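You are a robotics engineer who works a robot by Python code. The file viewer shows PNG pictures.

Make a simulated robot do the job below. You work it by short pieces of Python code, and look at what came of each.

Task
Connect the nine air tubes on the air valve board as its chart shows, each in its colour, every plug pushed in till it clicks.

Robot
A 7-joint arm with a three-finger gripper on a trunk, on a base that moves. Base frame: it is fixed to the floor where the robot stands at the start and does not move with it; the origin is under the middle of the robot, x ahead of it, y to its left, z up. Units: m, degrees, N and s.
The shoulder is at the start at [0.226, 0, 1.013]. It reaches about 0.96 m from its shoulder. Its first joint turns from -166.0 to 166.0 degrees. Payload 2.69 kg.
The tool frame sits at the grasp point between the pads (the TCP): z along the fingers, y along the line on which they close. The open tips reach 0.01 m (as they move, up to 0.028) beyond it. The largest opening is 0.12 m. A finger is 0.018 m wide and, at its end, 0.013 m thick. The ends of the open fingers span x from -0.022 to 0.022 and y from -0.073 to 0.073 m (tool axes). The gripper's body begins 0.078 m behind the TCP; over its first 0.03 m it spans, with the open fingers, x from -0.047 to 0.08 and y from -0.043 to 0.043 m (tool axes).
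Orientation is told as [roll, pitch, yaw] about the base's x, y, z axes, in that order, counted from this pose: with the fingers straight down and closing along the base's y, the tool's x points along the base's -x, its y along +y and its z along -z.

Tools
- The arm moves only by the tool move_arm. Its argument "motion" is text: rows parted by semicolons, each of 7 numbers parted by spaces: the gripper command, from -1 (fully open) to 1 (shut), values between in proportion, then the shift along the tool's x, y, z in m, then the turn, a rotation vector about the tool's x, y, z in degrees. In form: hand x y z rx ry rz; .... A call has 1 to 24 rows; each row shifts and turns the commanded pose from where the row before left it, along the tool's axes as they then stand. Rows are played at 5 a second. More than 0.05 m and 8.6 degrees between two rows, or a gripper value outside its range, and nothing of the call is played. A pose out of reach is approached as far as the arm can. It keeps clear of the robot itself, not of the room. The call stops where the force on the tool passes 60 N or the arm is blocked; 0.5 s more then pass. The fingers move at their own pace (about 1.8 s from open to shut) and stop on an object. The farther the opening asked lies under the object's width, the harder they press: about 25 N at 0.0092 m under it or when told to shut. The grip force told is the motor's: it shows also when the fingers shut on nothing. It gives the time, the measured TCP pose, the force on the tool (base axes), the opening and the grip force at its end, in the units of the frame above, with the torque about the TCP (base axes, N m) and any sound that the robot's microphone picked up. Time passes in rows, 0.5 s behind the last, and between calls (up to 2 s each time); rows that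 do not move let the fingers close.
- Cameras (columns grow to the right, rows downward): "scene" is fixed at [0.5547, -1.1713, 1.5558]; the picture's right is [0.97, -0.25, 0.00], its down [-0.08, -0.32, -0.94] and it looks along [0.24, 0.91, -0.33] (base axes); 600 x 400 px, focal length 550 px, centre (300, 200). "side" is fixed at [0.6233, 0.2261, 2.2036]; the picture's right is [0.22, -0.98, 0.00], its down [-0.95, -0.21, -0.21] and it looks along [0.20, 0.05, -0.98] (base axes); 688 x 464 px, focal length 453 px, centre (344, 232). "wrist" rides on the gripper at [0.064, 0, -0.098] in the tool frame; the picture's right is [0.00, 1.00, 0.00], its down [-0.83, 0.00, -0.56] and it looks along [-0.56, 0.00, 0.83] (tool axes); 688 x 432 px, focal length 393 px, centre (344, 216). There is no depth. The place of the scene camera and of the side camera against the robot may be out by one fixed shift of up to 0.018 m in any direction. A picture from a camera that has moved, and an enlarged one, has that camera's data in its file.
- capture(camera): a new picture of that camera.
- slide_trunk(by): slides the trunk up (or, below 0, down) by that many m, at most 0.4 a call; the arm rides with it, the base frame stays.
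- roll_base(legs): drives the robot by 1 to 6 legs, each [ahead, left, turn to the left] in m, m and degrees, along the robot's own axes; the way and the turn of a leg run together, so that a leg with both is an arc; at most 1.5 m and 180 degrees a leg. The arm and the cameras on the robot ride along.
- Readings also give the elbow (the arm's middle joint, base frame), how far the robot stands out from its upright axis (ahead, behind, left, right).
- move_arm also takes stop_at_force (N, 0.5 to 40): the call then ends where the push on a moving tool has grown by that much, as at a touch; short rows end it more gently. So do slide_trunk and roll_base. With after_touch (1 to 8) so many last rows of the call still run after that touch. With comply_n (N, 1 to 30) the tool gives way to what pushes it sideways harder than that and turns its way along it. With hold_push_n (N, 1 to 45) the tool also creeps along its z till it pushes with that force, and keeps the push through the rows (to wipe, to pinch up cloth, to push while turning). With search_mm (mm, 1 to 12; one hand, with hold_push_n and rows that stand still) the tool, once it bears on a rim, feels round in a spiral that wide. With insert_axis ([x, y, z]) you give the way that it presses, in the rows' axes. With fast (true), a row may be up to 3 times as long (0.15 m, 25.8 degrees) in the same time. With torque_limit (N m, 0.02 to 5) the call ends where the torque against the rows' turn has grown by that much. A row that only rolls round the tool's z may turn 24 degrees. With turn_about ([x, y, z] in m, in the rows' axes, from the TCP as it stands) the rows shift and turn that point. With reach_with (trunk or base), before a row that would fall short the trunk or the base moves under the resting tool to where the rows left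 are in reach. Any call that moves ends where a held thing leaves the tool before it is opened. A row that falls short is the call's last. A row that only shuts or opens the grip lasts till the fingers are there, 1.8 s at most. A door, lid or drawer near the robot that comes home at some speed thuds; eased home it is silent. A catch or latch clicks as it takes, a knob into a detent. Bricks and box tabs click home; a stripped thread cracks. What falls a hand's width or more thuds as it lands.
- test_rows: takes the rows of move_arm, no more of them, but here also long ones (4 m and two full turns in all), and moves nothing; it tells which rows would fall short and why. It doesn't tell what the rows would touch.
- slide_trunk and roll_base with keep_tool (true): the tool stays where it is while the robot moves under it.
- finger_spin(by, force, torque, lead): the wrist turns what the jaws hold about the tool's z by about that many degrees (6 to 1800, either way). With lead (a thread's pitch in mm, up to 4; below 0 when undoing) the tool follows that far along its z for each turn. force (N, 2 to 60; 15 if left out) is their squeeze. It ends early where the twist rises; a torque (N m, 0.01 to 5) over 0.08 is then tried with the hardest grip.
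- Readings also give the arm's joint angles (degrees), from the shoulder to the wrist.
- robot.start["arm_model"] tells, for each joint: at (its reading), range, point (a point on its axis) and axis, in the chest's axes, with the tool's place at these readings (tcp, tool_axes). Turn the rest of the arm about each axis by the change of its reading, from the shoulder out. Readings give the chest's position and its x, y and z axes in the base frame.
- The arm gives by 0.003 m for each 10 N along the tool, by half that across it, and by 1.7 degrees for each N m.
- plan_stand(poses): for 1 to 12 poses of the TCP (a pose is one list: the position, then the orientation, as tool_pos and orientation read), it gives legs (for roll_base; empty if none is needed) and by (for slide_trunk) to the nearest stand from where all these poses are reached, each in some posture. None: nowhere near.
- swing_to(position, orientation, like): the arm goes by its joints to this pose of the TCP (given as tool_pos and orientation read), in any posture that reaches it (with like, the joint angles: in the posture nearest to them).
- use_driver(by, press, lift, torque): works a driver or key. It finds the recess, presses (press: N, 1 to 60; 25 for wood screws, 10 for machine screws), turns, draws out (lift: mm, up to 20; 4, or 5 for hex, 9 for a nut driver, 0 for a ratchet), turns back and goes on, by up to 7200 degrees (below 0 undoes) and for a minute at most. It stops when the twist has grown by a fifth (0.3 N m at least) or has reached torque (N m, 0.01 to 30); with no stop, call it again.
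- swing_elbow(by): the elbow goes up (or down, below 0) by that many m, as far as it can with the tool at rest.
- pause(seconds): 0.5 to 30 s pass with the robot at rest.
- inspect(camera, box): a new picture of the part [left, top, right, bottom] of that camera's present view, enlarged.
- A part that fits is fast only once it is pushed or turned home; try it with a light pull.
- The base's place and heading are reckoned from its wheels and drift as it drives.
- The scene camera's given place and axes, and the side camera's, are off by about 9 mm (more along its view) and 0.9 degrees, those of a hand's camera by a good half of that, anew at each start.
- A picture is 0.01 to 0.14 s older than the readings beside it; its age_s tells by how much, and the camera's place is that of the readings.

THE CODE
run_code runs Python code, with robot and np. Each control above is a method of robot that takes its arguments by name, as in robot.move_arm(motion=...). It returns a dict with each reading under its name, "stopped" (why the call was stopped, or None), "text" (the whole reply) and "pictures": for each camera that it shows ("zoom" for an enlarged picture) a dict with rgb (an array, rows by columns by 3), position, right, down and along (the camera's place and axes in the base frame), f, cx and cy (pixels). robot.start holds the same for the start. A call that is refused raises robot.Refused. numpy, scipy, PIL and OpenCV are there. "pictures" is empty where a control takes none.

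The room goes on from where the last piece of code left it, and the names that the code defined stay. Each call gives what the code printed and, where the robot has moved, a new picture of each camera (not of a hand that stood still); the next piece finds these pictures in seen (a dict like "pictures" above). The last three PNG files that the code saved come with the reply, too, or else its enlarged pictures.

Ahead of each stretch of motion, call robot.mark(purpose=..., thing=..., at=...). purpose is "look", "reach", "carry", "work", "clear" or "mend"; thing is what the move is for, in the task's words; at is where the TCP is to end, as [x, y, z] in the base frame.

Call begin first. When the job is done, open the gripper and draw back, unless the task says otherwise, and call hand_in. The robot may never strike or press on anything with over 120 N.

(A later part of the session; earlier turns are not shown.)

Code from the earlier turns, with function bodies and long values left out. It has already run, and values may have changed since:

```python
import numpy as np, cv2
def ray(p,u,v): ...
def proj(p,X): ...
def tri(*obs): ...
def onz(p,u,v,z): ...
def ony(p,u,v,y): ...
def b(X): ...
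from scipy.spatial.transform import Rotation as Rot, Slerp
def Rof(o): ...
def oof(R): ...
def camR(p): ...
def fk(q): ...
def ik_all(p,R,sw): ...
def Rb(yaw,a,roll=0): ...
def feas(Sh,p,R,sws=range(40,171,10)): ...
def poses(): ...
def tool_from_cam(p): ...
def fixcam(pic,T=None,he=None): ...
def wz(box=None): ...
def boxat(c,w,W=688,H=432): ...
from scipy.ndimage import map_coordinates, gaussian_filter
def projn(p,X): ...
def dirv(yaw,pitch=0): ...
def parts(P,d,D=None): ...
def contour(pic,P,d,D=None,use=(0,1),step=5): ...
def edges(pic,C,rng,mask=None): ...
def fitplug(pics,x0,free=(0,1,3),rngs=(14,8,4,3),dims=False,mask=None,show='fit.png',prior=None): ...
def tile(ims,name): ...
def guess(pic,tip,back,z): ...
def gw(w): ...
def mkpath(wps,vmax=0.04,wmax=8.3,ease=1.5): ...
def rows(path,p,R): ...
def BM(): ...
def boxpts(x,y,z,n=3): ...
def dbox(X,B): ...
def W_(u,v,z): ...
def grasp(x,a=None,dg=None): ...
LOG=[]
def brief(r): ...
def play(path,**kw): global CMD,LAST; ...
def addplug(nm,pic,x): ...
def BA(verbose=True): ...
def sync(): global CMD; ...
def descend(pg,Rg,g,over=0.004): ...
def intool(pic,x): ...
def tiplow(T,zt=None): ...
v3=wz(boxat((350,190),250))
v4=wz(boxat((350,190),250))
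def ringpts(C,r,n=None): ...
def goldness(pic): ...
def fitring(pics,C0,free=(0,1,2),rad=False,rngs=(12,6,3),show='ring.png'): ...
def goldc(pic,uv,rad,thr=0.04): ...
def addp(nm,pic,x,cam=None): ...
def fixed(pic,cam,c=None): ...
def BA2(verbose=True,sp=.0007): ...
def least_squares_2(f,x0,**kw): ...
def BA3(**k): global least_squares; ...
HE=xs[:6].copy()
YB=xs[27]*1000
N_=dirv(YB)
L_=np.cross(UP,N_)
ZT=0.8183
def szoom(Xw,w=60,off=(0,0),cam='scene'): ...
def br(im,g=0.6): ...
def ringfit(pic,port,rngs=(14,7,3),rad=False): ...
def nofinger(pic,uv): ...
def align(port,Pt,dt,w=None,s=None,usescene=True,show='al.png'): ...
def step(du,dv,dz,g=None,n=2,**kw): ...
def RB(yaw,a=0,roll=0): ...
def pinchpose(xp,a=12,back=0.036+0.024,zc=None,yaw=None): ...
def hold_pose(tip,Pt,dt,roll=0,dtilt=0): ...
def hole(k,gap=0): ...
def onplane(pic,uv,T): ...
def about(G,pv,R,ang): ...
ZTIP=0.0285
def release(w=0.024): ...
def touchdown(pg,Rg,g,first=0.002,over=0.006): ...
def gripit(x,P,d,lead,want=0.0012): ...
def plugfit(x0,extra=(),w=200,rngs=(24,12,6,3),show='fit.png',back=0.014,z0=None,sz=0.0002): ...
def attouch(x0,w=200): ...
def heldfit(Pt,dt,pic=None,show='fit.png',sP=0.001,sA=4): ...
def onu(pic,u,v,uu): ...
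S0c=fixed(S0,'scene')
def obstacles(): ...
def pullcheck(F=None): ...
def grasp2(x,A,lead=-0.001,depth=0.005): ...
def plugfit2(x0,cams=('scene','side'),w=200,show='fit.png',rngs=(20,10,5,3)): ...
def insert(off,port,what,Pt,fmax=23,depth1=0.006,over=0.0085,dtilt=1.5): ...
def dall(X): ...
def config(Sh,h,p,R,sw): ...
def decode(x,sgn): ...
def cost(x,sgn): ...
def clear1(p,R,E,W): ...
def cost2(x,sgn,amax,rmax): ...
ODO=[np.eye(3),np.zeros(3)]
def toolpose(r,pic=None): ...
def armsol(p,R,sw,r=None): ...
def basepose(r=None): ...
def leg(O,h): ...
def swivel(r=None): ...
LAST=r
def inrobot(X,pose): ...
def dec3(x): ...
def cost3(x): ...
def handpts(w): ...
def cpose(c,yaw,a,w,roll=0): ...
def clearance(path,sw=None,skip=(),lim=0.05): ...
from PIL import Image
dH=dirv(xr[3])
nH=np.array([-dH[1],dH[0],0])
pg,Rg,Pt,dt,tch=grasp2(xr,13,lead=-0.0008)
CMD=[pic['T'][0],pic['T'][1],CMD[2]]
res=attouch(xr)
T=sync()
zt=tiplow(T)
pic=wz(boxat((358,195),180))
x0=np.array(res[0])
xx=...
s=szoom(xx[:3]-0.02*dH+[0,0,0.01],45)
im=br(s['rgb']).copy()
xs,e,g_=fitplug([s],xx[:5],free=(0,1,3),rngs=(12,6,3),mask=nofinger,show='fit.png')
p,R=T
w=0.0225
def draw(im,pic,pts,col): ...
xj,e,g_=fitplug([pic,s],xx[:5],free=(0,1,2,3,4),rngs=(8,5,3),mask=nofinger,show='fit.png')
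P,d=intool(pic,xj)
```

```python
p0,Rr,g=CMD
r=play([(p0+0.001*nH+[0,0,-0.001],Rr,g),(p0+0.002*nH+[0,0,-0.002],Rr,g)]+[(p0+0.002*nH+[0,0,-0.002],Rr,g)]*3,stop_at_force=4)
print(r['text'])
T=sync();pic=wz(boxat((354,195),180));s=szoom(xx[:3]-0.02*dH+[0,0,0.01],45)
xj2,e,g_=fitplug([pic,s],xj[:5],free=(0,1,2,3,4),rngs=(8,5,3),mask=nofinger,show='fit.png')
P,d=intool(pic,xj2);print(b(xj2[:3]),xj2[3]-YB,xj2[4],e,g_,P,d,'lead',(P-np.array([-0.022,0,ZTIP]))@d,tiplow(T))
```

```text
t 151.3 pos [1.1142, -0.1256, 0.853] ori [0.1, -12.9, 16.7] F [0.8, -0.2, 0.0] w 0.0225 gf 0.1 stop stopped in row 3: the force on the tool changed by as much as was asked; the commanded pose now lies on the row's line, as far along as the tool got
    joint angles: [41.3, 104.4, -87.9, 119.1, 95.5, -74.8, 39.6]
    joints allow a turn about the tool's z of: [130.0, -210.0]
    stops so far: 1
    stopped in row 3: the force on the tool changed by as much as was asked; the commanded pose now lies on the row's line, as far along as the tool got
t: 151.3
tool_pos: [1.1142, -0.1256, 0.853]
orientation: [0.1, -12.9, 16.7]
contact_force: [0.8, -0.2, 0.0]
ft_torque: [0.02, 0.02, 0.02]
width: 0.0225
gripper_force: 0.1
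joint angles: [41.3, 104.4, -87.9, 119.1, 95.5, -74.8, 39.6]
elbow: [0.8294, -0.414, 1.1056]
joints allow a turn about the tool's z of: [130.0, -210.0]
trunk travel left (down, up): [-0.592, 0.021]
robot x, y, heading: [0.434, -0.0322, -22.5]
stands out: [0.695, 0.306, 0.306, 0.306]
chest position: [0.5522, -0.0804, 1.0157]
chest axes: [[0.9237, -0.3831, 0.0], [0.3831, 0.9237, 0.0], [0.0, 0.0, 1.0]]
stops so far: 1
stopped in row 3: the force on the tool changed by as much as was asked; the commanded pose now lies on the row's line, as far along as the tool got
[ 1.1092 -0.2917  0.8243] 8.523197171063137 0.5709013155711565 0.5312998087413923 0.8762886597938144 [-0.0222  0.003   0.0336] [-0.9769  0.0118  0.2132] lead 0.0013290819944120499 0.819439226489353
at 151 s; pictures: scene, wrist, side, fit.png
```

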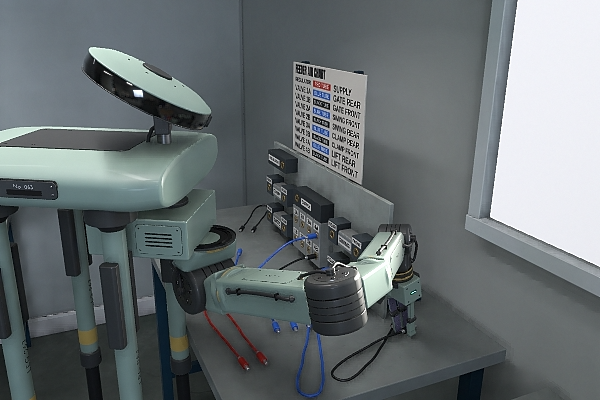

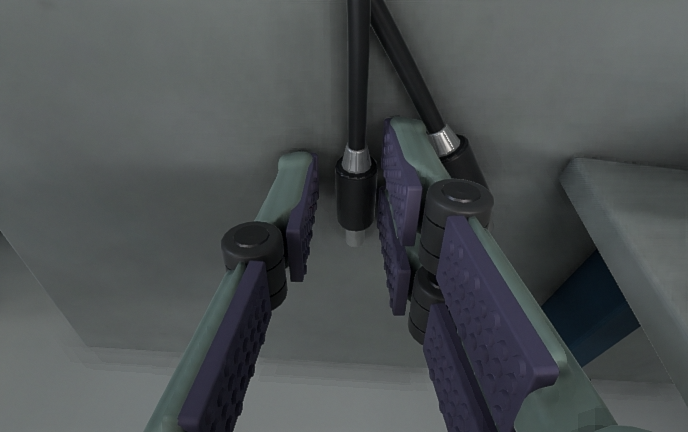

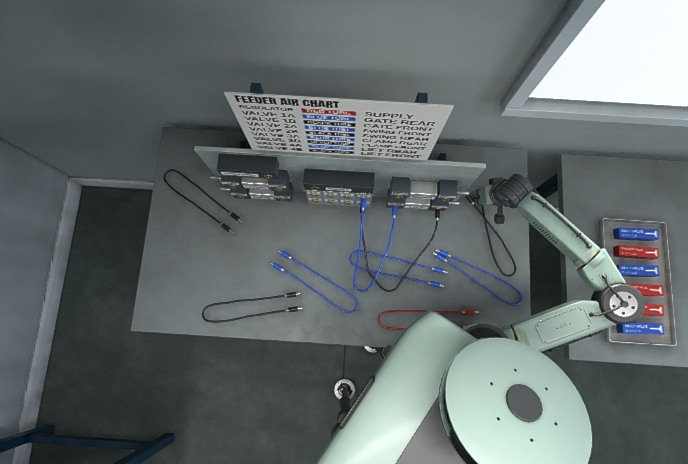

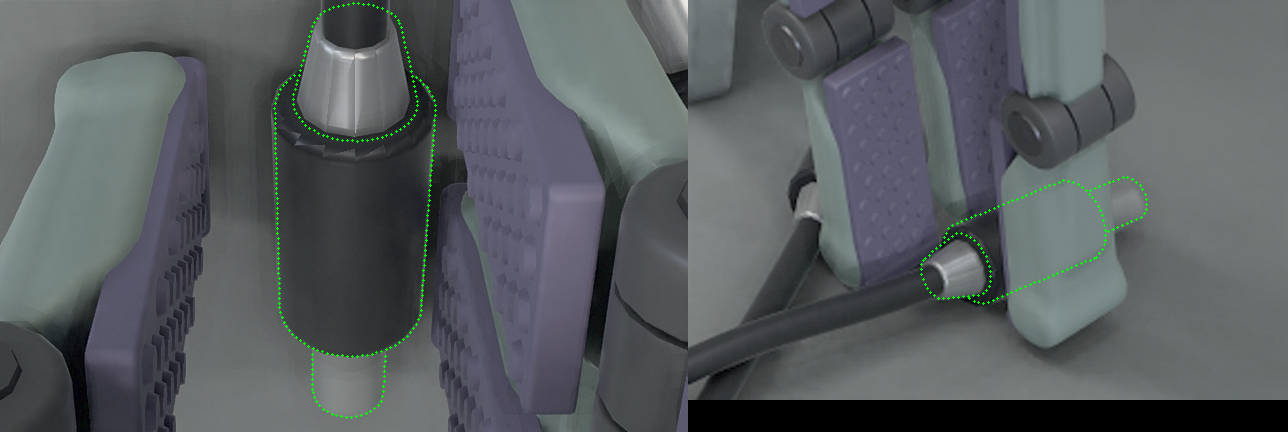

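```python
for k,v in list(globals().items()):
    if k.startswith('_'): continue
    if isinstance(v,np.ndarray) and v.shape==(3,) and (0.02<v[2]<0.04 and abs(v[0])<0.04 or (v[0]<-0.9)): print(k,v)
    elif isinstance(v,dict) and 'rgb' in v: print(k,'pic',round(v['f']),b(v['position']),'T' in v and (b(v['T'][0]),oof(v['T'][1]).round(1)))
    elif isinstance(v,tuple) and any(isinstance(a,np.ndarray) for a in v) and len(str(v))<300: print(k,v)
```

```text
S0 pic 550 [ 0.3636 -1.244   1.5558] False
D0 pic 453 [0.6511 0.1253 2.2036] False
W0 pic 393 [ 0.3208 -0.4251  1.096 ] False
zs pic 1188 [ 0.3636 -1.244   1.5558] False
zd pic 1005 [0.6511 0.1253 2.2036] False
zh pic 1127 [ 0.3636 -1.244   1.5558] False
zp pic 2263 [ 0.3208 -0.4251  1.096 ] False
zp2 pic 4669 [0.6511 0.1253 2.2036] False
zs2 pic 1628 [ 0.3636 -1.244   1.5558] False
za pic 970 [ 0.3208 -0.4251  1.096 ] False
zb pic 998 [ 0.3208 -0.4251  1.096 ] False
res (array([ 1.1378, -0.1176,  0.8285, 17.2673,  0.3356]), array([-0.0192,  0.0023,  0.029 ]), array([-0.9763,  0.0076,  0.2164]), np.float64(-0.002641165987890489))
s pic 7327 [ 0.3543 -1.2536  1.5608] False
d [-0.9769  0.0118  0.2132]
v1a pic 2325 [ 0.6656 -0.3343  1.0983] (array([ 0.7319, -0.3315,  0.9989]), array([0. , 0. , 9.9]))
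v1b pic 2325 [ 0.6656 -0.3343  1.0983] (array([ 0.7319, -0.3315,  0.9989]), array([0. , 0. , 9.9]))
v1c pic 2325 [ 0.6656 -0.3343  1.0983] (array([ 0.7319, -0.3315,  0.9989]), array([0. , 0. , 9.9]))
pic pic 1502 [ 0.9945 -0.3126  0.9336] (array([ 1.0808, -0.2987,  0.8521]), array([  0.1, -12.9,  16.9]))
v1 pic 393 [ 0.6656 -0.3343  1.0983] (array([ 0.7319, -0.3315,  0.9989]), array([0. , 0. , 9.9]))
a1 pic 1047 [ 0.3543 -1.2536  1.5608] False
a2 pic 1751 [0.6517 0.1173 2.2074] False
v2 pic 393 [ 1.1036 -0.279   0.9761] (array([ 1.0272, -0.3169,  0.8924]), array([  -0. ,  -11.8, -145.7]))
v2a pic 1572 [ 1.1036 -0.279   0.9761] (array([ 1.0272, -0.3169,  0.8924]), array([  -0. ,  -11.8, -145.7]))
v2b pic 1352 [ 1.1036 -0.279   0.9761] (array([ 1.0272, -0.3169,  0.8924]), array([  -0. ,  -11.8, -145.7]))
fa pic 1170 [ 1.1027 -0.2782  0.9773] (array([ 1.0272, -0.3169,  0.8924]), array([  -0. ,  -11.8, -145.7]))
fb pic 819 [ 1.1027 -0.2782  0.9773] (array([ 1.0272, -0.3169,  0.8924]), array([  -0. ,  -11.8, -145.7]))
v3 pic 1081 [ 1.0872 -0.2708  0.9351] (array([ 1.0106, -0.3095,  0.8519]), array([   0.4,  -12.1, -145.7]))
Tc (array([ 1.0482, -0.1449,  0.8501]), array([[ 0.8063,  0.5665, -0.17  ],
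       [ 0.5529, -0.824 , -0.1236],
       [-0.2101,  0.0057, -0.9777]]))
v4 pic 1081 [ 1.0868 -0.2713  0.9357] (array([ 1.0103, -0.3101,  0.8525]), array([   0.4,  -12.1, -145.6]))
v5 pic 1352 [ 1.0298 -0.2674  0.9902] (array([ 0.9613, -0.319 ,  0.907 ]), array([  -0. ,  -12.1, -135.1]))
P [-0.0222  0.003   0.0336]
T (array([ 1.1143, -0.125 ,  0.8521]), array([[-0.9329, -0.2907,  0.2128],
       [-0.283 ,  0.9568,  0.0664],
       [-0.2229,  0.0018, -0.9748]]))
Pt [-0.0205  0.      0.0313]
dt [-0.9744  0.      0.225 ]
v6 pic 1352 [ 0.8606 -0.1517  0.9946] (array([ 0.9466, -0.1491,  0.9116]), array([  0.2, -11.9,   9.2]))
v6p pic 2325 [ 0.8611 -0.1516  0.9952] (array([ 0.9466, -0.1491,  0.9116]), array([  0.2, -11.9,   9.2]))
v6r pic 2325 [ 0.8611 -0.1516  0.9952] (array([ 0.9466, -0.1491,  0.9116]), array([  0.2, -11.9,   9.2]))
s6 pic 4396 [ 0.3636 -1.244   1.5558] False
z10 pic 1465 [ 0.3636 -1.244   1.5558] False
P6 [-0.0226 -0.0001  0.0257]
d6 [-0.9996 -0.0074  0.028 ]
s6c pic 4396 [ 0.3543 -1.2536  1.5608] False
w7 pic 1787 [0.8805 0.0842 0.9846] (array([0.9668, 0.0822, 0.902 ]), array([ -0.7, -12.2,   7.3]))
s7 pic 6594 [ 0.3543 -1.2536  1.5608] False
Pn [-0.022  -0.0003  0.0291]
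dn [-0.9544 -0.0053  0.2986]
s8 pic 4710 [ 0.3543 -1.2536  1.5608] False
sA pic 2748 [ 0.3543 -1.2536  1.5608] False
dA pic 2387 [0.6517 0.1173 2.2074] False
dB pic 5192 [0.6517 0.1173 2.2074] False
sB pic 6594 [ 0.3543 -1.2536  1.5608] False
pv [-0.02   0.     0.025]
d7 pic 7244 [0.6517 0.1173 2.2074] False
w1 pic 1352 [ 0.8445 -0.3838  1.0487] (array([ 0.9065, -0.3407,  0.9561]), array([ 0.2, -5.1, 42.1]))
res_ (array([ 0.9505,  0.3507,  0.8277, 34.8475,  3.3926]), array([-0.0215,  0.    ,  0.0244]), array([-0.9989, -0.0021,  0.0476]), np.float64(-0.0007116920820152469))
sq pic 3297 [ 0.3543 -1.2536  1.5608] False
zsc pic 1188 [ 0.3543 -1.2536  1.5608] False
zdc pic 1005 [0.6517 0.1173 2.2074] False
zs2c pic 1628 [ 0.3543 -1.2536  1.5608] False
S0c pic 550 [ 0.3543 -1.2536  1.5608] False
D0c pic 453 [0.6517 0.1173 2.2074] False
pic3 pic 1352 [0.9108 0.1401 0.9543] (array([0.9444, 0.1959, 0.8541]), array([ 0.2,  1.1, 66. ]))
W0c pic 393 [ 0.3183 -0.4261  1.0976] (array([ 0.3848, -0.4347,  0.9987]), array([ 0., -0.,  0.]))
old (array([0.28, 0.03]), 0.8)
new (array([ 0.4274, -0.1008]), np.float64(-31.579754295810496))
sh_ pic 2970 [ 0.3543 -1.2536  1.5608] False
dh_ pic 3090 [0.6517 0.1173 2.2074] False
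wl pic 393 [ 0.8445 -0.3838  1.0487] (array([ 0.9065, -0.3407,  0.9561]), array([ 0.2, -5.1, 42.1]))
A_ (array([1.1627, 0.0988, 0.8537]), array([[ 0.4326, -0.8742, -0.2204],
       [-0.7789, -0.4855,  0.3969],
       [-0.454 ,  0.    , -0.891 ]]), 0.4666666666666667)
B_ (array([1.2215, 0.0778, 0.8505]), array([[ 0.2383, -0.9701, -0.0463],
       [-0.9523, -0.2427,  0.1851],
       [-0.1908,  0.    , -0.9816]]), 0.7666666666666666)
P_ (array([1.2064, 0.07  , 0.8513]), array([[ 0.3167, -0.9452, -0.079 ],
       [-0.9172, -0.3264,  0.2287],
       [-0.2419,  0.    , -0.9703]]), 0.7666666666666666)
dq pic 2594 [0.6517 0.1173 2.2074] False
s1 pic 2970 [ 0.3543 -1.2536  1.5608] False
d1 pic 2832 [0.6517 0.1173 2.2074] False
w2 pic 1221 [ 1.0196 -0.3135  0.9677] (array([ 1.1068, -0.3009,  0.8869]), array([ -0.3, -13.4,  16.4]))
at 151 s; pictures: none, as the robot has not moved
```

```python
tile([br(v3['rgb']),br(v4['rgb'])],'a.png')
for nm,v in (('v3',v3),('v4',v4)):
    v=fixcam(v,v['T']);Tv=v['T'];print(nm,'tiplow',tiplow(Tv),v['cx'],v['cy'])
print(HE,ZTIP)
```

```text
v3 tiplow 0.8194773955718473 327.5 288.9
v4 tiplow 0.8200621304527232 327.5 288.9
[ 0.003  -0.0019 -0.0009  0.0039  0.0009 -0.0098] 0.0285
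at 151 s; pictures: a.png
```

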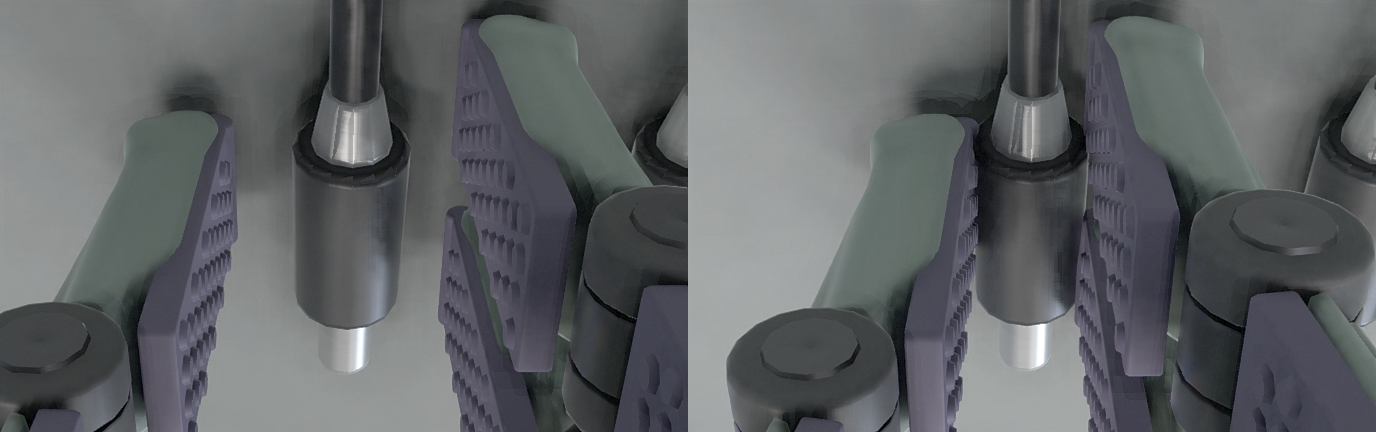

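```python
for nm,v,tp,bk in (('v3',v3,(343,355),(351,130)),('v4',v4,(337,352),(345,128))):
    v=fixcam(v,v['T']);zt=tiplow(v['T']);x0=guess(v,tp,bk,zt+0.0075)
    for fr in ((0,1,3),(0,1,2,3,4)):
        xq,e,g_=fitplug([v],x0,free=fr,rngs=(12,6,4,3),mask=nofinger,show='fit_%s.png'%nm)
        Pq,dq_=intool(v,xq);print(nm,fr,round(xq[2]-zt,4),round(xq[4],1),round(e,2),round(g_,2),Pq,'lead',round((Pq-np.array([-0.022,0,ZTIP]))@dq_*1000,2))
zt=tiplow(pic['T']);x0=xj2[:5].copy();x0[:3]=onz(pic,*proj(pic,x0[:3]),zt+0.0075);x0[4]=0
for fr in ((0,1,3),(0,1,2,3,4)):
    xq,e,g_=fitplug([pic],x0,free=fr,rngs=(6,4,3),mask=nofinger,show='fit.png')
    Pq,dq_=intool(pic,xq);print('now',fr,round(xq[2]-zt,4),round(xq[4],1),round(e,2),round(g_,2),Pq,'lead',round((Pq-np.array([-0.022,0,ZTIP]))@dq_*1000,2))
```

```text
v3 (0, 1, 3) 0.0075 0.0 0.66 0.66 [-0.0191  0.0011  0.0296] lead -2.65
v3 (0, 1, 2, 3, 4) 0.0031 -0.2 0.46 0.89 [-0.0229  0.001   0.0349] lead 2.23
v4 (0, 1, 3) 0.0075 0.0 0.86 0.76 [-0.0184  0.      0.0294] lead -3.38
v4 (0, 1, 2, 3, 4) 0.0034 -0.7 0.48 0.78 [-0.0219 -0.      0.0343] lead 1.16
now (0, 1, 3) 0.0075 0.0 0.46 0.74 [-0.0198  0.0028  0.0303] lead -1.67
now (0, 1, 2, 3, 4) 0.0053 0.4 0.45 0.92 [-0.0219  0.003   0.0331] lead 0.94
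at 151 s; pictures: fit_v3.png, fit_v4.png, fit.png
```

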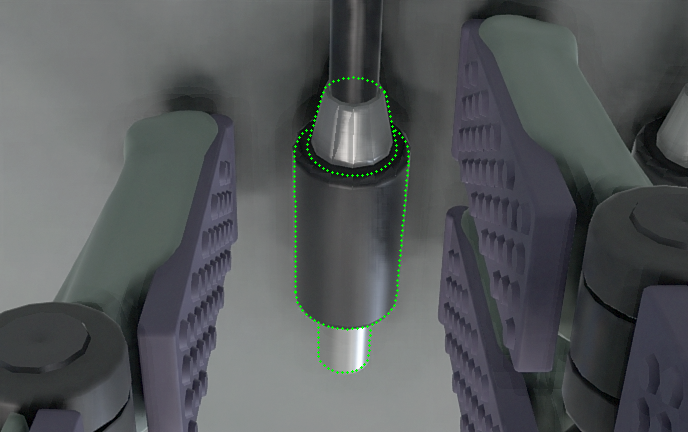

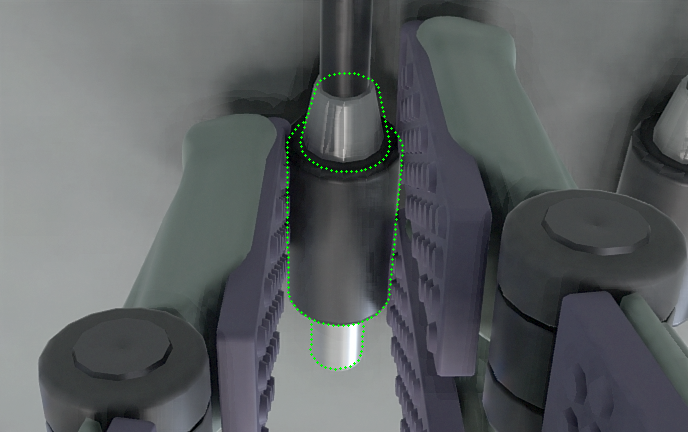

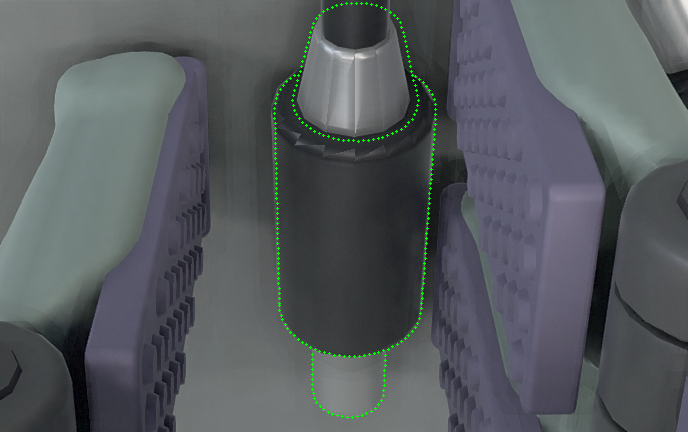

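```python
def planefit(pic,x0,z,rngs=(12,6,4,3),pitch=0,show='fit.png'):
    x1=np.array(x0[:5],float);x1[:3]=onz(pic,*proj(pic,x1[:3]),z);x1[4]=pitch
    best=None
    for dy in (0,-0.0015,0.0015):
        x2=x1.copy();x2[:3]+=dy*dirv(x1[3]+90)
        o=fitplug([pic],x2,free=(0,1,3),rngs=rngs,mask=nofinger,show=None)
        C=contour(pic,o[0][:3],dirv(o[0][3],o[0][4]));E,ok=edges(pic,C,2,nofinger)
        sm=pic['sm'];f=lambda X:np.stack([map_coordinates(sm[...,c],[X[:,1]-.5,X[:,0]-.5],order=1,mode='nearest') for c in range(3)],-1)
        sc=np.linalg.norm(f(C[:,6:8]+3*C[:,4:6])-f(C[:,6:8]-3*C[:,4:6]),axis=1).clip(0,3).mean()
        if best is None or sc>best[0]: best=(sc,o)
    x,e,g=fitplug([pic],best[1][0][:5],free=(0,1,3),rngs=(3,),mask=nofinger,show=show)
    print('plug',b(x[:3]),'yaw',round(x[3]-YB,1),'moved mm',((x[:3]-np.array(x0[:3]))*1000).round(1),'fit',round(e,2),round(g,2),'edge',round(best[0],2));return x[:5]
def plugfit(x0,w=200,rngs=(24,12,6,3),show='fit.png',back=0.014,z0=None,pitch=0):
    full=wz();c=proj(full,np.array(x0[:3])-back*dirv(x0[3]));pic=wz(boxat(c,w));z0=ZT+0.0085 if z0 is None else z0
    return planefit(pic,x0,z0,rngs,pitch,show),pic
def attouch(x0,w=200,pitch=0,dz=0):
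    T=sync();zt=tiplow(T);x,pic=plugfit(x0,w=w,rngs=(14,8,4,3),z0=zt+0.0075+dz,pitch=pitch);P,d=intool(pic,x)
    lead=(P-np.array([-0.022,0,ZTIP]))@d;print('table at',round(zt,4),'in tool',P,d,'lead mm',round(lead*1000,2),'rear overlap',round(((P-0.028*d)[0]-0.004)*1000,2))
    return x,P,d,lead
res=attouch(xj2)
Pt,dt=gripit(*res,want=-0.0009)
robot.mark(purpose='carry',thing='black tube plug',at=list(map(float,hold_pose(hole('2B',0.007),Pt,dt)[0])))
print(Pt,dt)
wg=wz(boxat((350,208),220));Image.fromarray(br(wg['rgb'])).save('a.png')
p0,Rr,_=CMD
play(mkpath([tuple(CMD),(p0+[0,0,0.02]-0.005*N_,Rr,1),(p0+[0,0,0.06]-0.04*N_-0.005*L_,Rr,1)],vmax=0.02))
heldfit(Pt,dt)
```

```text
plug [ 1.1062 -0.2923  0.8269] yaw 8.9 moved mm [-2.9 -1.   2.6] fit 0.48 0.76 edge 1.73
table at 0.8194 in tool [-0.0198  0.0028  0.0303] [-0.9747  0.0181  0.2229] lead mm -1.68 rear overlap 3.49
t 152.1 pos [1.1148, -0.1232, 0.8535] ori [0.1, -12.9, 16.8] F [-0.3, -0.2, 0.0] w 0.014 gf 25.0 stop None
    joint angles: [41.1, 104.4, -87.8, 119.4, 95.4, -74.8, 40.1]
    joints allow a turn about the tool's z of: [130.0, -210.0]
    stops so far: 1
    meas-cmd mm [ 2.  -0.7  1.4] deg [ 0.   -0.02 -0.08]
[-0.0206  0.      0.0305] [-0.9748  0.      0.2229]
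t 153.8 pos [1.0732, -0.1348, 0.9137] ori [0.1, -12.9, 16.8] F [-0.4, 0.0, 0.0] w 0.014 gf 25.2 stop None
    joint angles: [47.9, 107.8, -78.1, 124.0, 103.2, -79.4, 39.4]
    joints allow a turn about the tool's z of: [130.0, -210.0]
    stops so far: 1
    meas-cmd mm [-0.8 -1.   1.6] deg [ 0.   -0.02 -0.08]
held: P [-0.0228  0.0001  0.0337] d [-0.9767  0.0026  0.2144] tilt 12.4 rear [ 0.0045 -0.      0.0277] fit 0.3 0.9
at 154 s; pictures: scene, wrist, side, a.png, fit.png
```

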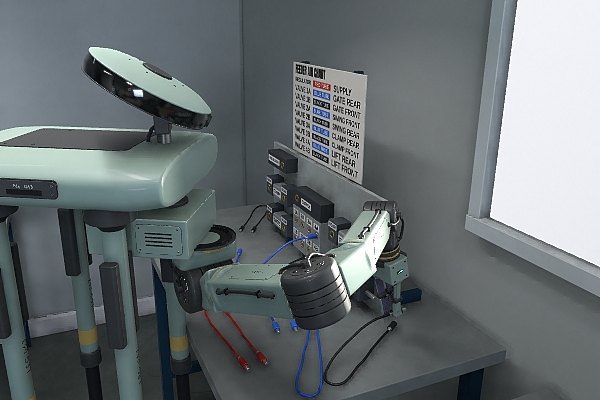

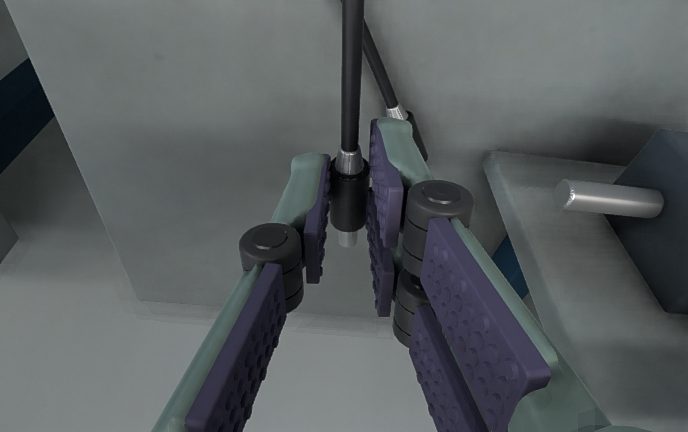

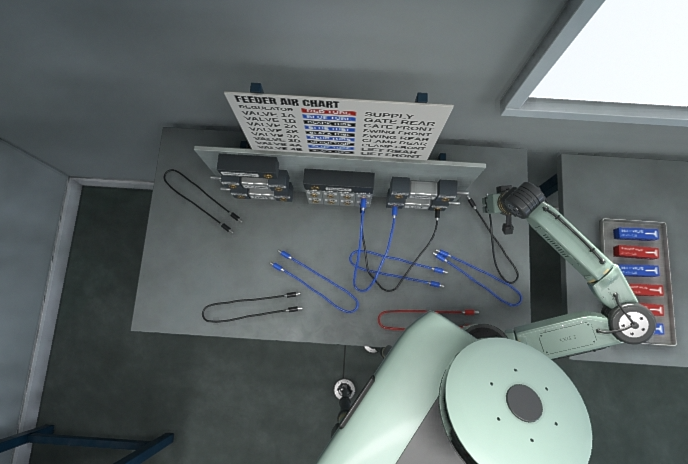

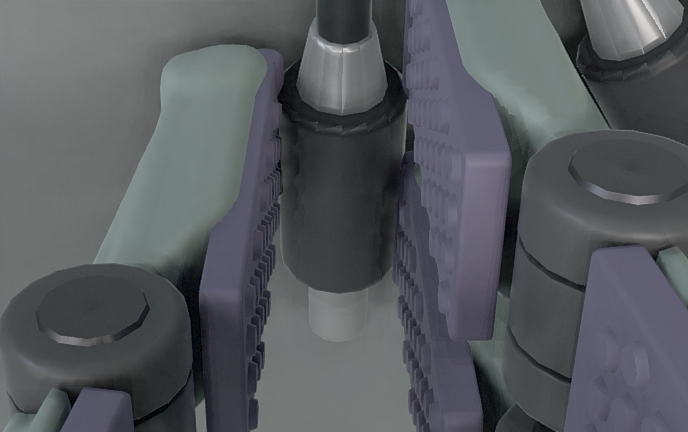

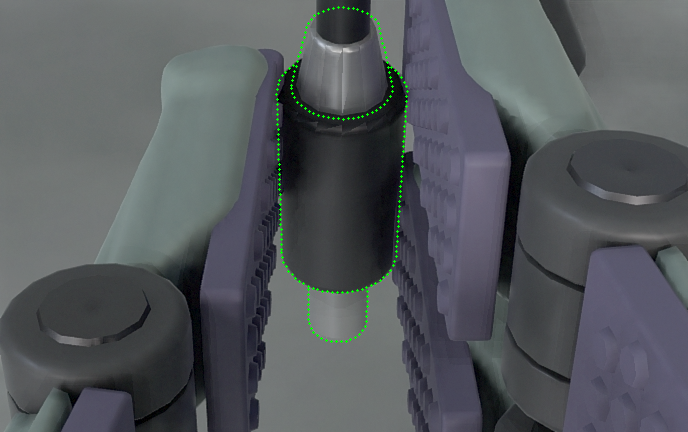

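```python
wh=wz(boxat((350,208),220));T=wh['T'];p,R=T
s=szoom(p+R@np.array([-0.005,0,0.022]),45)
Pw=p+R@np.array([-0.0228,0,0.0337]);dw=R@dt
x0=[*Pw,np.degrees(np.arctan2(dw[1],dw[0])),np.degrees(np.arcsin(dw[2]))]
xj,e,g_=fitplug([wh,s],x0,free=(0,1,2,3,4),rngs=(14,8,5,3),mask=nofinger,show='fit.png')
print(intool(wh,xj),e,g_)
im=br(s['rgb']).copy();w=0.015
for y,xs_ in ((-w/2-0.013,(-.009,.009)),(w/2,(-.022,-.004)),(w/2,(.004,.022))):
    draw(im,s,[p+R@np.array(q) for q in ((xs_[0],y,0),(xs_[0],y,ZTIP),(xs_[1],y,ZTIP),(xs_[1],y,0))],(255,255,0))
Image.fromarray(im).save('a.png')
Image.fromarray(br(szoom(W_(0.95,-0.3,0.85),180)['rgb'])).save('b.png')
```

```text
(array([-0.0214,  0.    ,  0.0322]), array([-0.9627,  0.0067,  0.2704])) 0.4825982031500652 0.8015267175572519
at 154 s; pictures: fit.png, a.png, b.png
```

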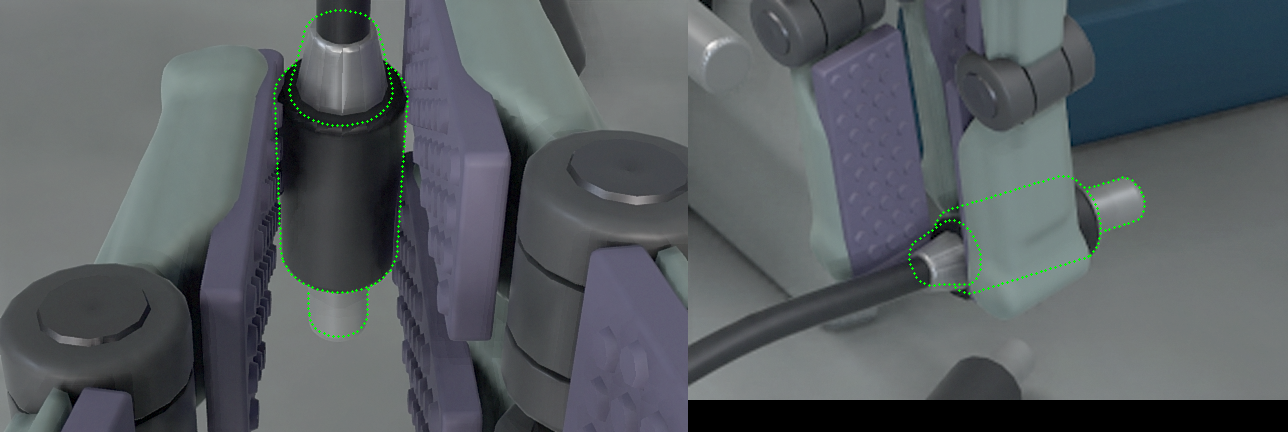

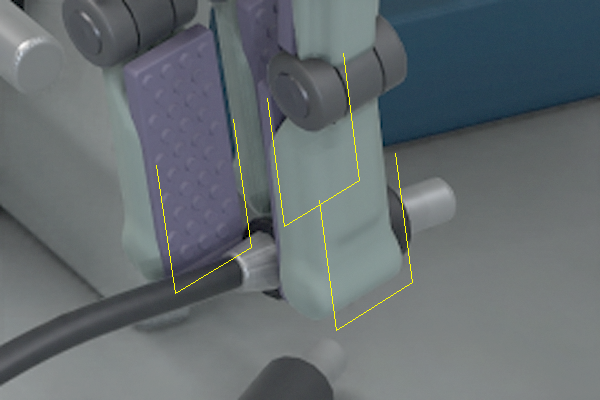

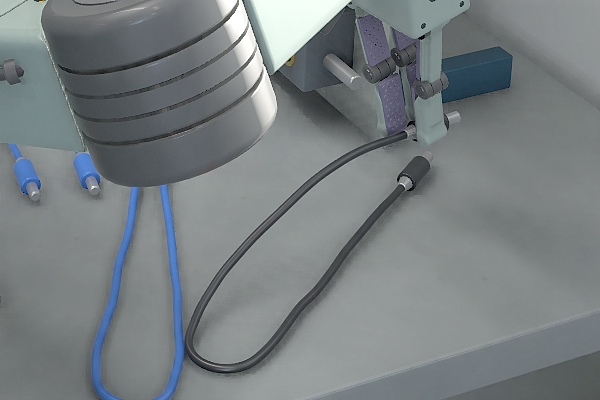

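```python
def fake(O,h,z=1.0157):
    A=Rot.from_euler('z',YB+h,degrees=True).as_matrix();C=W_(O[0],O[1],z)+A@[0.125,0,0]
    return {'chest position':ODO[0].T@(C-ODO[1]),'chest axes':(ODO[0].T@A).T}
def segd(A,B,C,D):
    t=np.linspace(0,1,60)[:,None];X=C+(D-C)*t;e=(B-A)/np.linalg.norm(B-A);s=np.clip((X-A)@e,0,np.linalg.norm(B-A));return np.linalg.norm(X-A-s[:,None]*e,axis=1).min()
cam=S0c['position']
Pv=np.array([-0.0225,0,0.0335]);d13=np.array([-np.cos(np.radians(13)),0,np.sin(np.radians(13))]);d5=np.array([-np.cos(np.radians(5)),0,np.sin(np.radians(5))])
ports={'2B':d13,'swingR':d5,'1B':d13,'gateF':d13,'3B':d13,'clampF':d13,'1A':d5,'gateR':d13,'3A':d5,'clampR':d13,'2A':d5,'swingF':d5,'reg':d5,'supply':d5}
picks={'kL':(0.96,0.46,-120),'kF':(0.75,0.26,-78),'bL':(0.88,0.34,66),'bY':(0.85,-0.18,-100),'bR':(0.91,-0.17,60),'red':(0.72,-0.28,-86)}
Ob=obstacles()
for sw in (90,115):
  for v0 in (0.03,0.15,0.25,0.35):
    f=fake((0.28,v0),0);S=W_(0.505,v0,1.0157);o=[]
    for k,dd in ports.items():
        p,R=hold_pose(hole(k,0.007),Pv,dd);s_=armsol(p,R,sw,f)
        if not s_: o.append(k+':--');continue
        q,E,Wr,ax=s_;H=hole(k,0.005)
        vis=min(segd(H,cam,S,E)-0.05,segd(H,cam,E,E)-0.07,segd(H,cam,E,Wr)-0.045)
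        cl=min(dbox((Wr+(E-Wr)*np.linspace(.05,1,30)[:,None])@BM().T,B).min() for B in Ob.values())-0.04
        o.append('%s:%d/%d'%(k,vis*100,cl*100))
    print(sw,v0,' '.join(o))
    o=[]
    for k,(u,v,y) in picks.items():
        R=RB(y,13);p=W_(u,v,0.852)-0.035*R@[-1,0,0];s_=armsol(p,R,sw,f)
        o.append(k+':'+(str(s_[0].round(0).astype(int).tolist()) if s_ else '--'))
    print('     ',' '.join(o))
print([(j['range']) for j in robot.start['arm_model']['joints']] if 'joints' in robot.start['arm_model'] else robot.start['arm_model'])
```

```text
90 0.03 2B:-1/10 swingR:9/8 1B:-2/9 gateF:-1/6 3B:0/10 clampF:-1/11 1A:-2/8 gateR:-2/6 3A:1/8 clampR:-3/11 2A:0/8 swingF:14/11 reg:0/8 supply:-1/8
      kL:[-30, 94, -89, 31, 92, -107, -179] kF:[9, 94, -82, 125, 101, -106, -164] bL:[27, 94, -83, 121, 91, -83, 29] bY:[83, 94, -82, 127, 90, -104, 143] bR:[94, 94, -84, 113, 105, -84, -41] red:[117, 94, -80, 140, 88, -98, 108]
90 0.15 2B:6/10 swingR:15/9 1B:3/10 gateF:-1/6 3B:10/10 clampF:-2/11 1A:3/8 gateR:0/6 3A:9/8 clampR:0/11 2A:6/8 swingF:17/11 reg:1/8 supply:4/8
      kL:[-3, 94, -87, 69, 96, -107, -167] kF:[30, 94, -80, 141, 103, -106, -170] bL:[48, 94, -82, 131, 94, -81, 18] bY:[93, 94, -84, 116, 86, -101, 123] bR:[95, 94, -85, 95, 106, -88, -60] red:[120, 94, -83, 123, 84, -94, 88]
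90 0.25 2B:15/10 swingR:17/9 1B:11/10 gateF:0/6 3B:16/10 clampF:0/12 1A:10/8 gateR:4/7 3A:15/9 clampR:5/12 2A:13/8 swingF:18/11 reg:5/8 supply:11/8
      kL:[13, 94, -86, 85, 97, -107, -167] kF:[53, 93, -77, 150, 102, -106, 176] bL:[66, 94, -81, 134, 98, -81, 3] bY:[96, 94, -85, 103, 83, -98, 107] bR:[91, 94, -87, 74, 106, -91, -76] red:[118, 94, -85, 105, 83, -90, 74]
90 0.35 2B:18/10 swingR:19/9 1B:17/10 gateF:4/7 3B:18/10 clampF:4/12 1A:16/9 gateR:12/7 3A:18/9 clampR:13/12 2A:17/9 swingF:19/10 reg:12/8 supply:16/9
      kL:[28, 94, -85, 96, 97, -107, -171] kF:[78, 93, -76, 153, 98, -105, 153] bL:[81, 94, -81, 132, 102, -81, -15] bY:[94, 94, -86, 86, 81, -95, 91] bR:[79, 94, -88, 41, 105, -96, -97] red:[111, 94, -86, 83, 83, -87, 59]
115 0.03 2B:8/10 swingR:17/9 1B:7/10 gateF:6/6 3B:10/10 clampF:4/12 1A:6/8 gateR:7/7 3A:9/8 clampR:4/11 2A:8/8 swingF:18/11 reg:4/8 supply:6/8
      kL:[-31, 101, -113, 31, 115, -101, 180] kF:[9, 116, -94, 125, 112, -85, -170] bL:[27, 116, -95, 121, 104, -61, 26] bY:[84, 116, -93, 127, 101, -82, 141] bR:[93, 115, -98, 113, 121, -65, -49] red:[120, 117, -88, 140, 96, -74, 107]
115 0.15 2B:15/10 swingR:19/9 1B:12/10 gateF:8/7 3B:18/10 clampF:5/12 1A:12/8 gateR:9/7 3A:17/9 clampR:8/12 2A:14/8 swingF:18/11 reg:7/8 supply:12/8
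      kL:[-5, 108, -108, 69, 116, -93, -171] kF:[33, 117, -87, 141, 110, -84, -177] bL:[49, 116, -92, 131, 106, -59, 14] bY:[93, 115, -97, 116, 99, -80, 122] bR:[94, 112, -103, 95, 124, -71, -68] red:[121, 116, -95, 123, 96, -72, 88]
115 0.25 2B:19/11 swingR:19/9 1B:19/10 gateF:10/7 3B:18/11 clampF:8/12 1A:18/9 gateR:14/7 3A:19/9 clampR:14/12 2A:19/9 swingF:19/11 reg:13/8 supply:18/9
      kL:[11, 111, -105, 85, 115, -91, -171] kF:[57, 117, -83, 150, 108, -83, 170] bL:[67, 117, -90, 134, 110, -58, -3] bY:[95, 114, -101, 103, 98, -78, 107] bR:[89, 109, -107, 74, 127, -78, -83] red:[117, 114, -100, 105, 98, -71, 73]
115 0.35 2B:19/11 swingR:19/9 1B:19/11 gateF:14/7 3B:18/11 clampF:13/12 1A:19/9 gateR:19/7 3A:19/9 clampR:19/12 2A:19/9 swingF:19/10 reg:18/9 supply:19/9
      kL:[26, 113, -103, 96, 113, -89, -176] kF:[83, 117, -81, 153, 104, -81, 148] bL:[83, 117, -91, 132, 115, -59, -22] bY:[92, 111, -105, 86, 99, -78, 91] bR:[78, 103, -112, 41, 128, -88, -101] red:[109, 111, -105, 83, 102, -71, 58]
{'at': [114.55, 103.42, -65.86, 107.14, 110.9, -108.12, -1.11], 'range': [[-164.0, 164.0], [-66.0, 124.0], [-147.0, 147.0], [2.0, 147.0], [-164.0, 164.0], [-115.0, 115.0], [-172.0, 172.0]], 'point': [[0.1, 0.0, 0.1], [0.1, 0.0, 0.0], [0.0563, -0.0956, 0.0251], [-0.0148, -0.3288, 0.0976], [0.09, -0.3639, 0.1455], [0.3226, -0.3686, 0.2218], [0.3226, -0.3686, 0.1518]], 'axis': [[0.0, 0.0, -1.0], [-0.9096, 0.4156, 0.0], [-0.4042, -0.8847, 0.2321], [-0.2839, 0.3626, 0.8876], [0.95, -0.0191, 0.3117], [-0.0202, -0.9998, 0.0001], [0.0007, -0.0001, -1.0]], 'slides': [False, False, False, False, False, False, False], 'tcp': [0.3227, -0.3686, -0.0136], 'tool_axes': [[-1.0, 0.0008, -0.0007], [0.0008, 1.0, -0.0001], [0.0007, -0.0001, -1.0]]}
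at 154 s; pictures: none, as the robot has not moved
```

```python
sync();CMD[2]=1
tgt=(W_(0.95,-0.31,1.13),RB(-10,22),1)
path=mkpath([tuple(CMD),(W_(0.99,-0.31,1.0),RB(3,15),1),tgt],vmax=0.03,ease=2)
clearance(path,lim=0.08)
print(robot.test_rows(motion=';'.join(rows(path,*CMD[:2])))['text'],len(path))
t_=robot.test_rows(motion=';'.join(rows(path,*CMD[:2])))
if 'every row is in reach' in t_['text']:
    play(path)
    Image.fromarray(br(szoom(W_(0.92,-0.3,0.97),260)['rgb'])).save('b.png')
    Image.fromarray(br(szoom(W_(0.92,-0.3,0.97),260,cam='side')['rgb'])).save('c.png')
    heldfit(Pt,dt)
```

```text
clear {'fing': (0.067, 'board', 0), 'link': (0.052, 'board', 0), 'body': (0.05, 'rodRhi', 0), 'box': (0.062, 'board', 0), 'neck': (0.058, 'board', 0)}
q min [ 49. 108. -77. 120. 104. -94.  40.] max [ 64. 120. -44. 127. 123. -80.  52.]
every row is in reach 10
t 156.2 pos [0.989, -0.1574, 1.1298] ori [-0.1, -22.0, -0.9] F [0.0, 0.0, -0.9] w 0.0144 gf 24.9 stop None
    joint angles: [58.6, 115.2, -42.6, 120.2, 119.5, -99.6, 55.7]
    joints allow a turn about the tool's z of: [40.0, -230.0]
    stops so far: 1
    meas-cmd mm [ 2.1 -0.7 -0.2] deg [-0.09  0.    0.01]
held: P [-0.0228  0.0001  0.0336] d [-0.9752  0.0048  0.2212] tilt 12.8 rear [ 0.0045 -0.      0.0275] fit 0.45 0.83
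at 156 s; pictures: scene, wrist, side, b.png, c.png, fit.png
```

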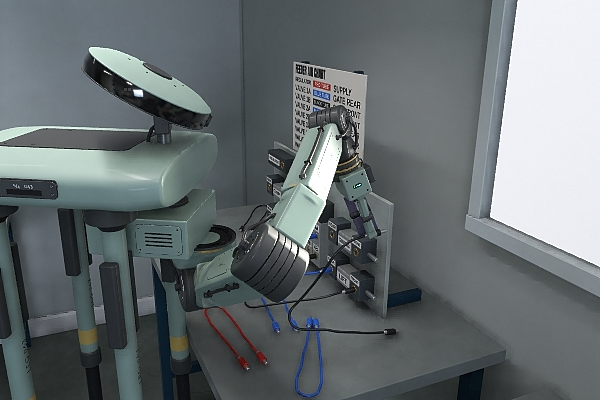

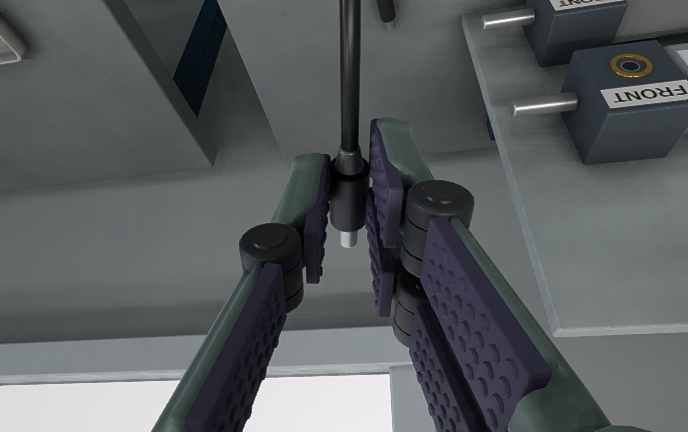

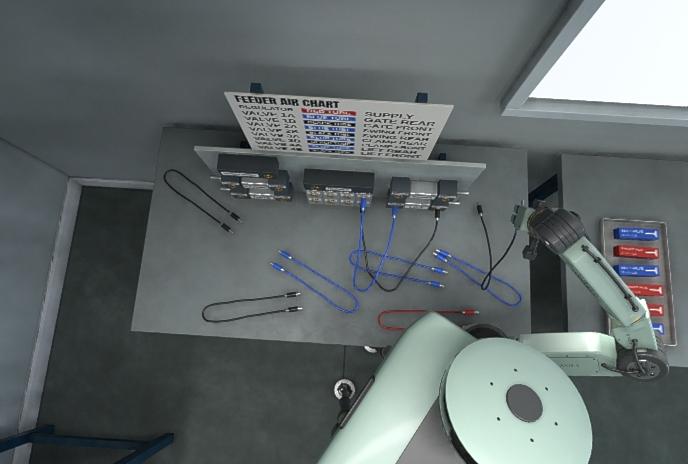

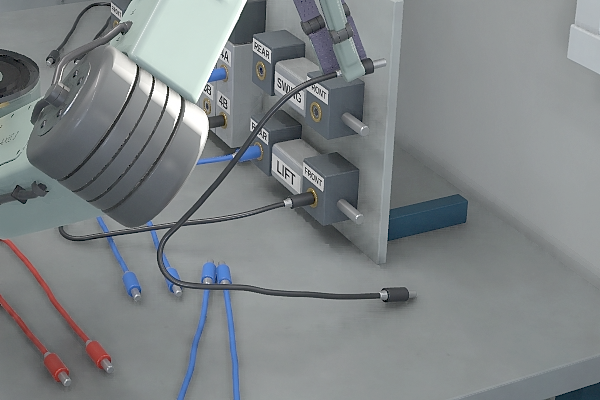

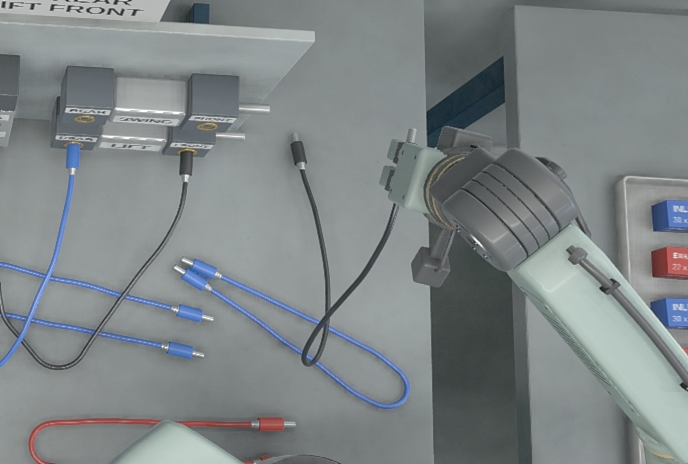

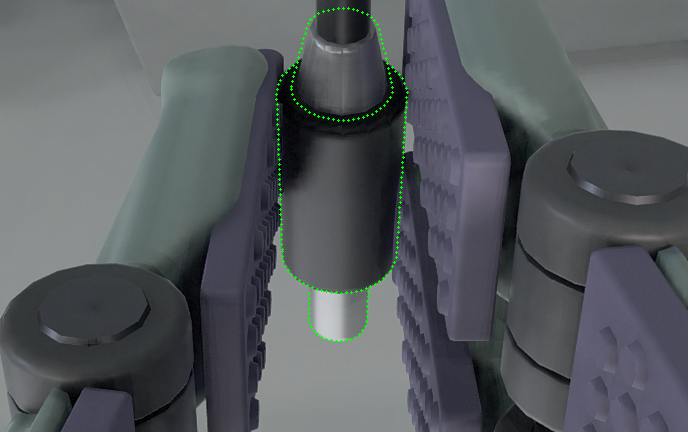

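```python
sync();CMD[2]=1
for (u,v,z,y,a) in [(0.85,-0.30,1.27,20,50),(0.85,-0.30,1.32,20,60),(0.87,-0.30,1.35,20,65),(0.87,-0.27,1.33,35,60),(0.88,-0.33,1.33,10,60),(0.88,-0.36,1.33,30,55),(0.88,-0.36,1.36,30,65)]:
    path=mkpath([tuple(CMD),(W_(u,v,z),RB(y,a),1)],vmax=0.035,wmax=6,ease=2)
    print((u,v,z,y,a),len(path),robot.test_rows(motion=';'.join(rows(path,*CMD[:2])))['text'][:400])
```

```text
(0.85, -0.3, 1.27, 20, 50) 9 every row is in reach
(0.85, -0.3, 1.32, 20, 60) 11 every row is in reach
(0.87, -0.3, 1.35, 20, 65) 11 every row is in reach
(0.87, -0.27, 1.33, 35, 60) 12 every row is in reach
(0.88, -0.33, 1.33, 10, 60) 10 every row is in reach
(0.88, -0.36, 1.33, 30, 55) 11 every row is in reach
(0.88, -0.36, 1.36, 30, 65) 12 every row is in reach
at 156 s; pictures: scene, wrist, side
```

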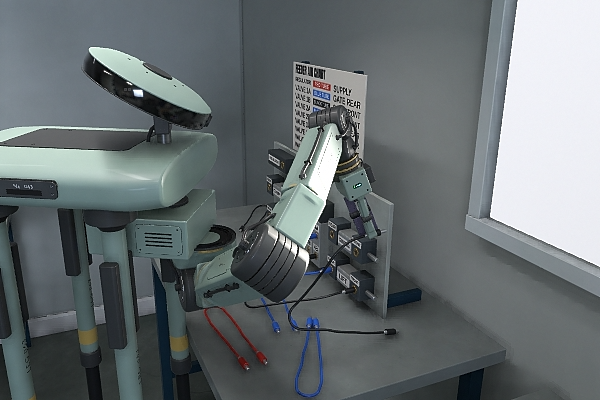

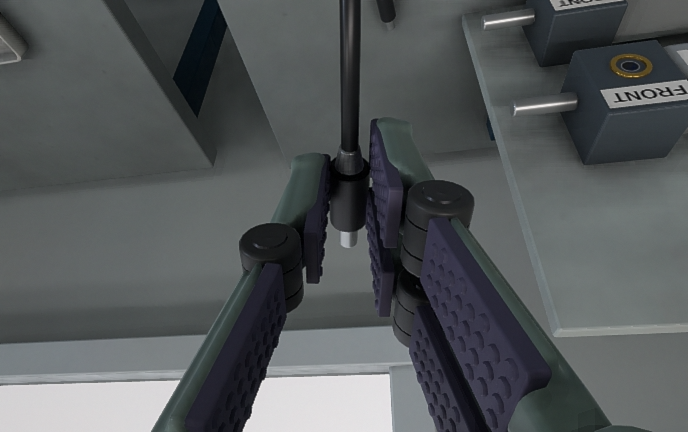

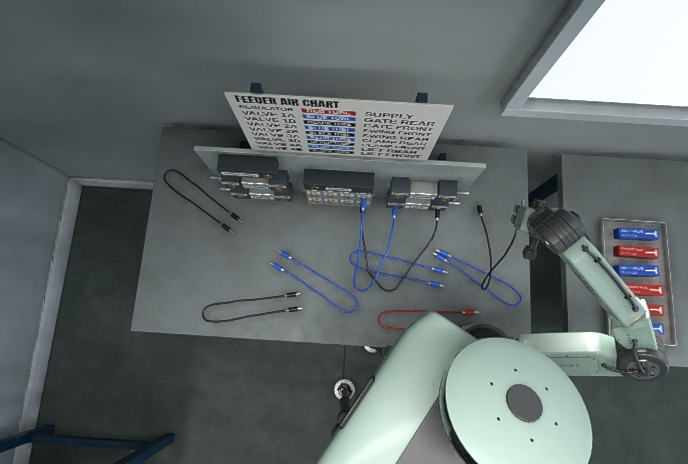

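```python
path=mkpath([tuple(CMD),(W_(0.87,-0.32,1.31),RB(10,52),1)],vmax=0.025,wmax=5,ease=2.5)
play(path+[path[-1]]*2)
print(b(np.array(LAST['elbow'])),swivel())
Image.fromarray(br(szoom(W_(0.85,-0.3,1.1),300)['rgb'])).save('b.png')
Image.fromarray(br(szoom(W_(0.85,-0.3,1.1),300,cam='side')['rgb'])).save('c.png')
heldfit(Pt,dt)
```

```text
t 159.1 pos [0.9087, -0.1799, 1.309] ori [0.4, -52.3, 18.4] F [0.0, -0.7, 0.2] w 0.0141 gf 25.2 stop None
    mean force: [0.05, 0.14, -0.43]
    joint angles: [62.6, 108.6, -11.7, 111.4, 119.3, -101.0, 35.9]
    joints allow a turn about the tool's z of: [80.0, -210.0]
    stops so far: 1
    meas-cmd mm [-0.8 -0.7 -1. ] deg [ 0.33 -0.21 -0.33]
[ 0.6038 -0.5475  1.164 ] 36.53549142858498
held: P [-0.0225 -0.      0.0333] d [-0.9736  0.0007  0.2282] tilt 13.2 rear [ 0.0047 -0.      0.0269] fit 0.47 0.93
at 160 s; pictures: scene, wrist, side, b.png, c.png, fit.png
```

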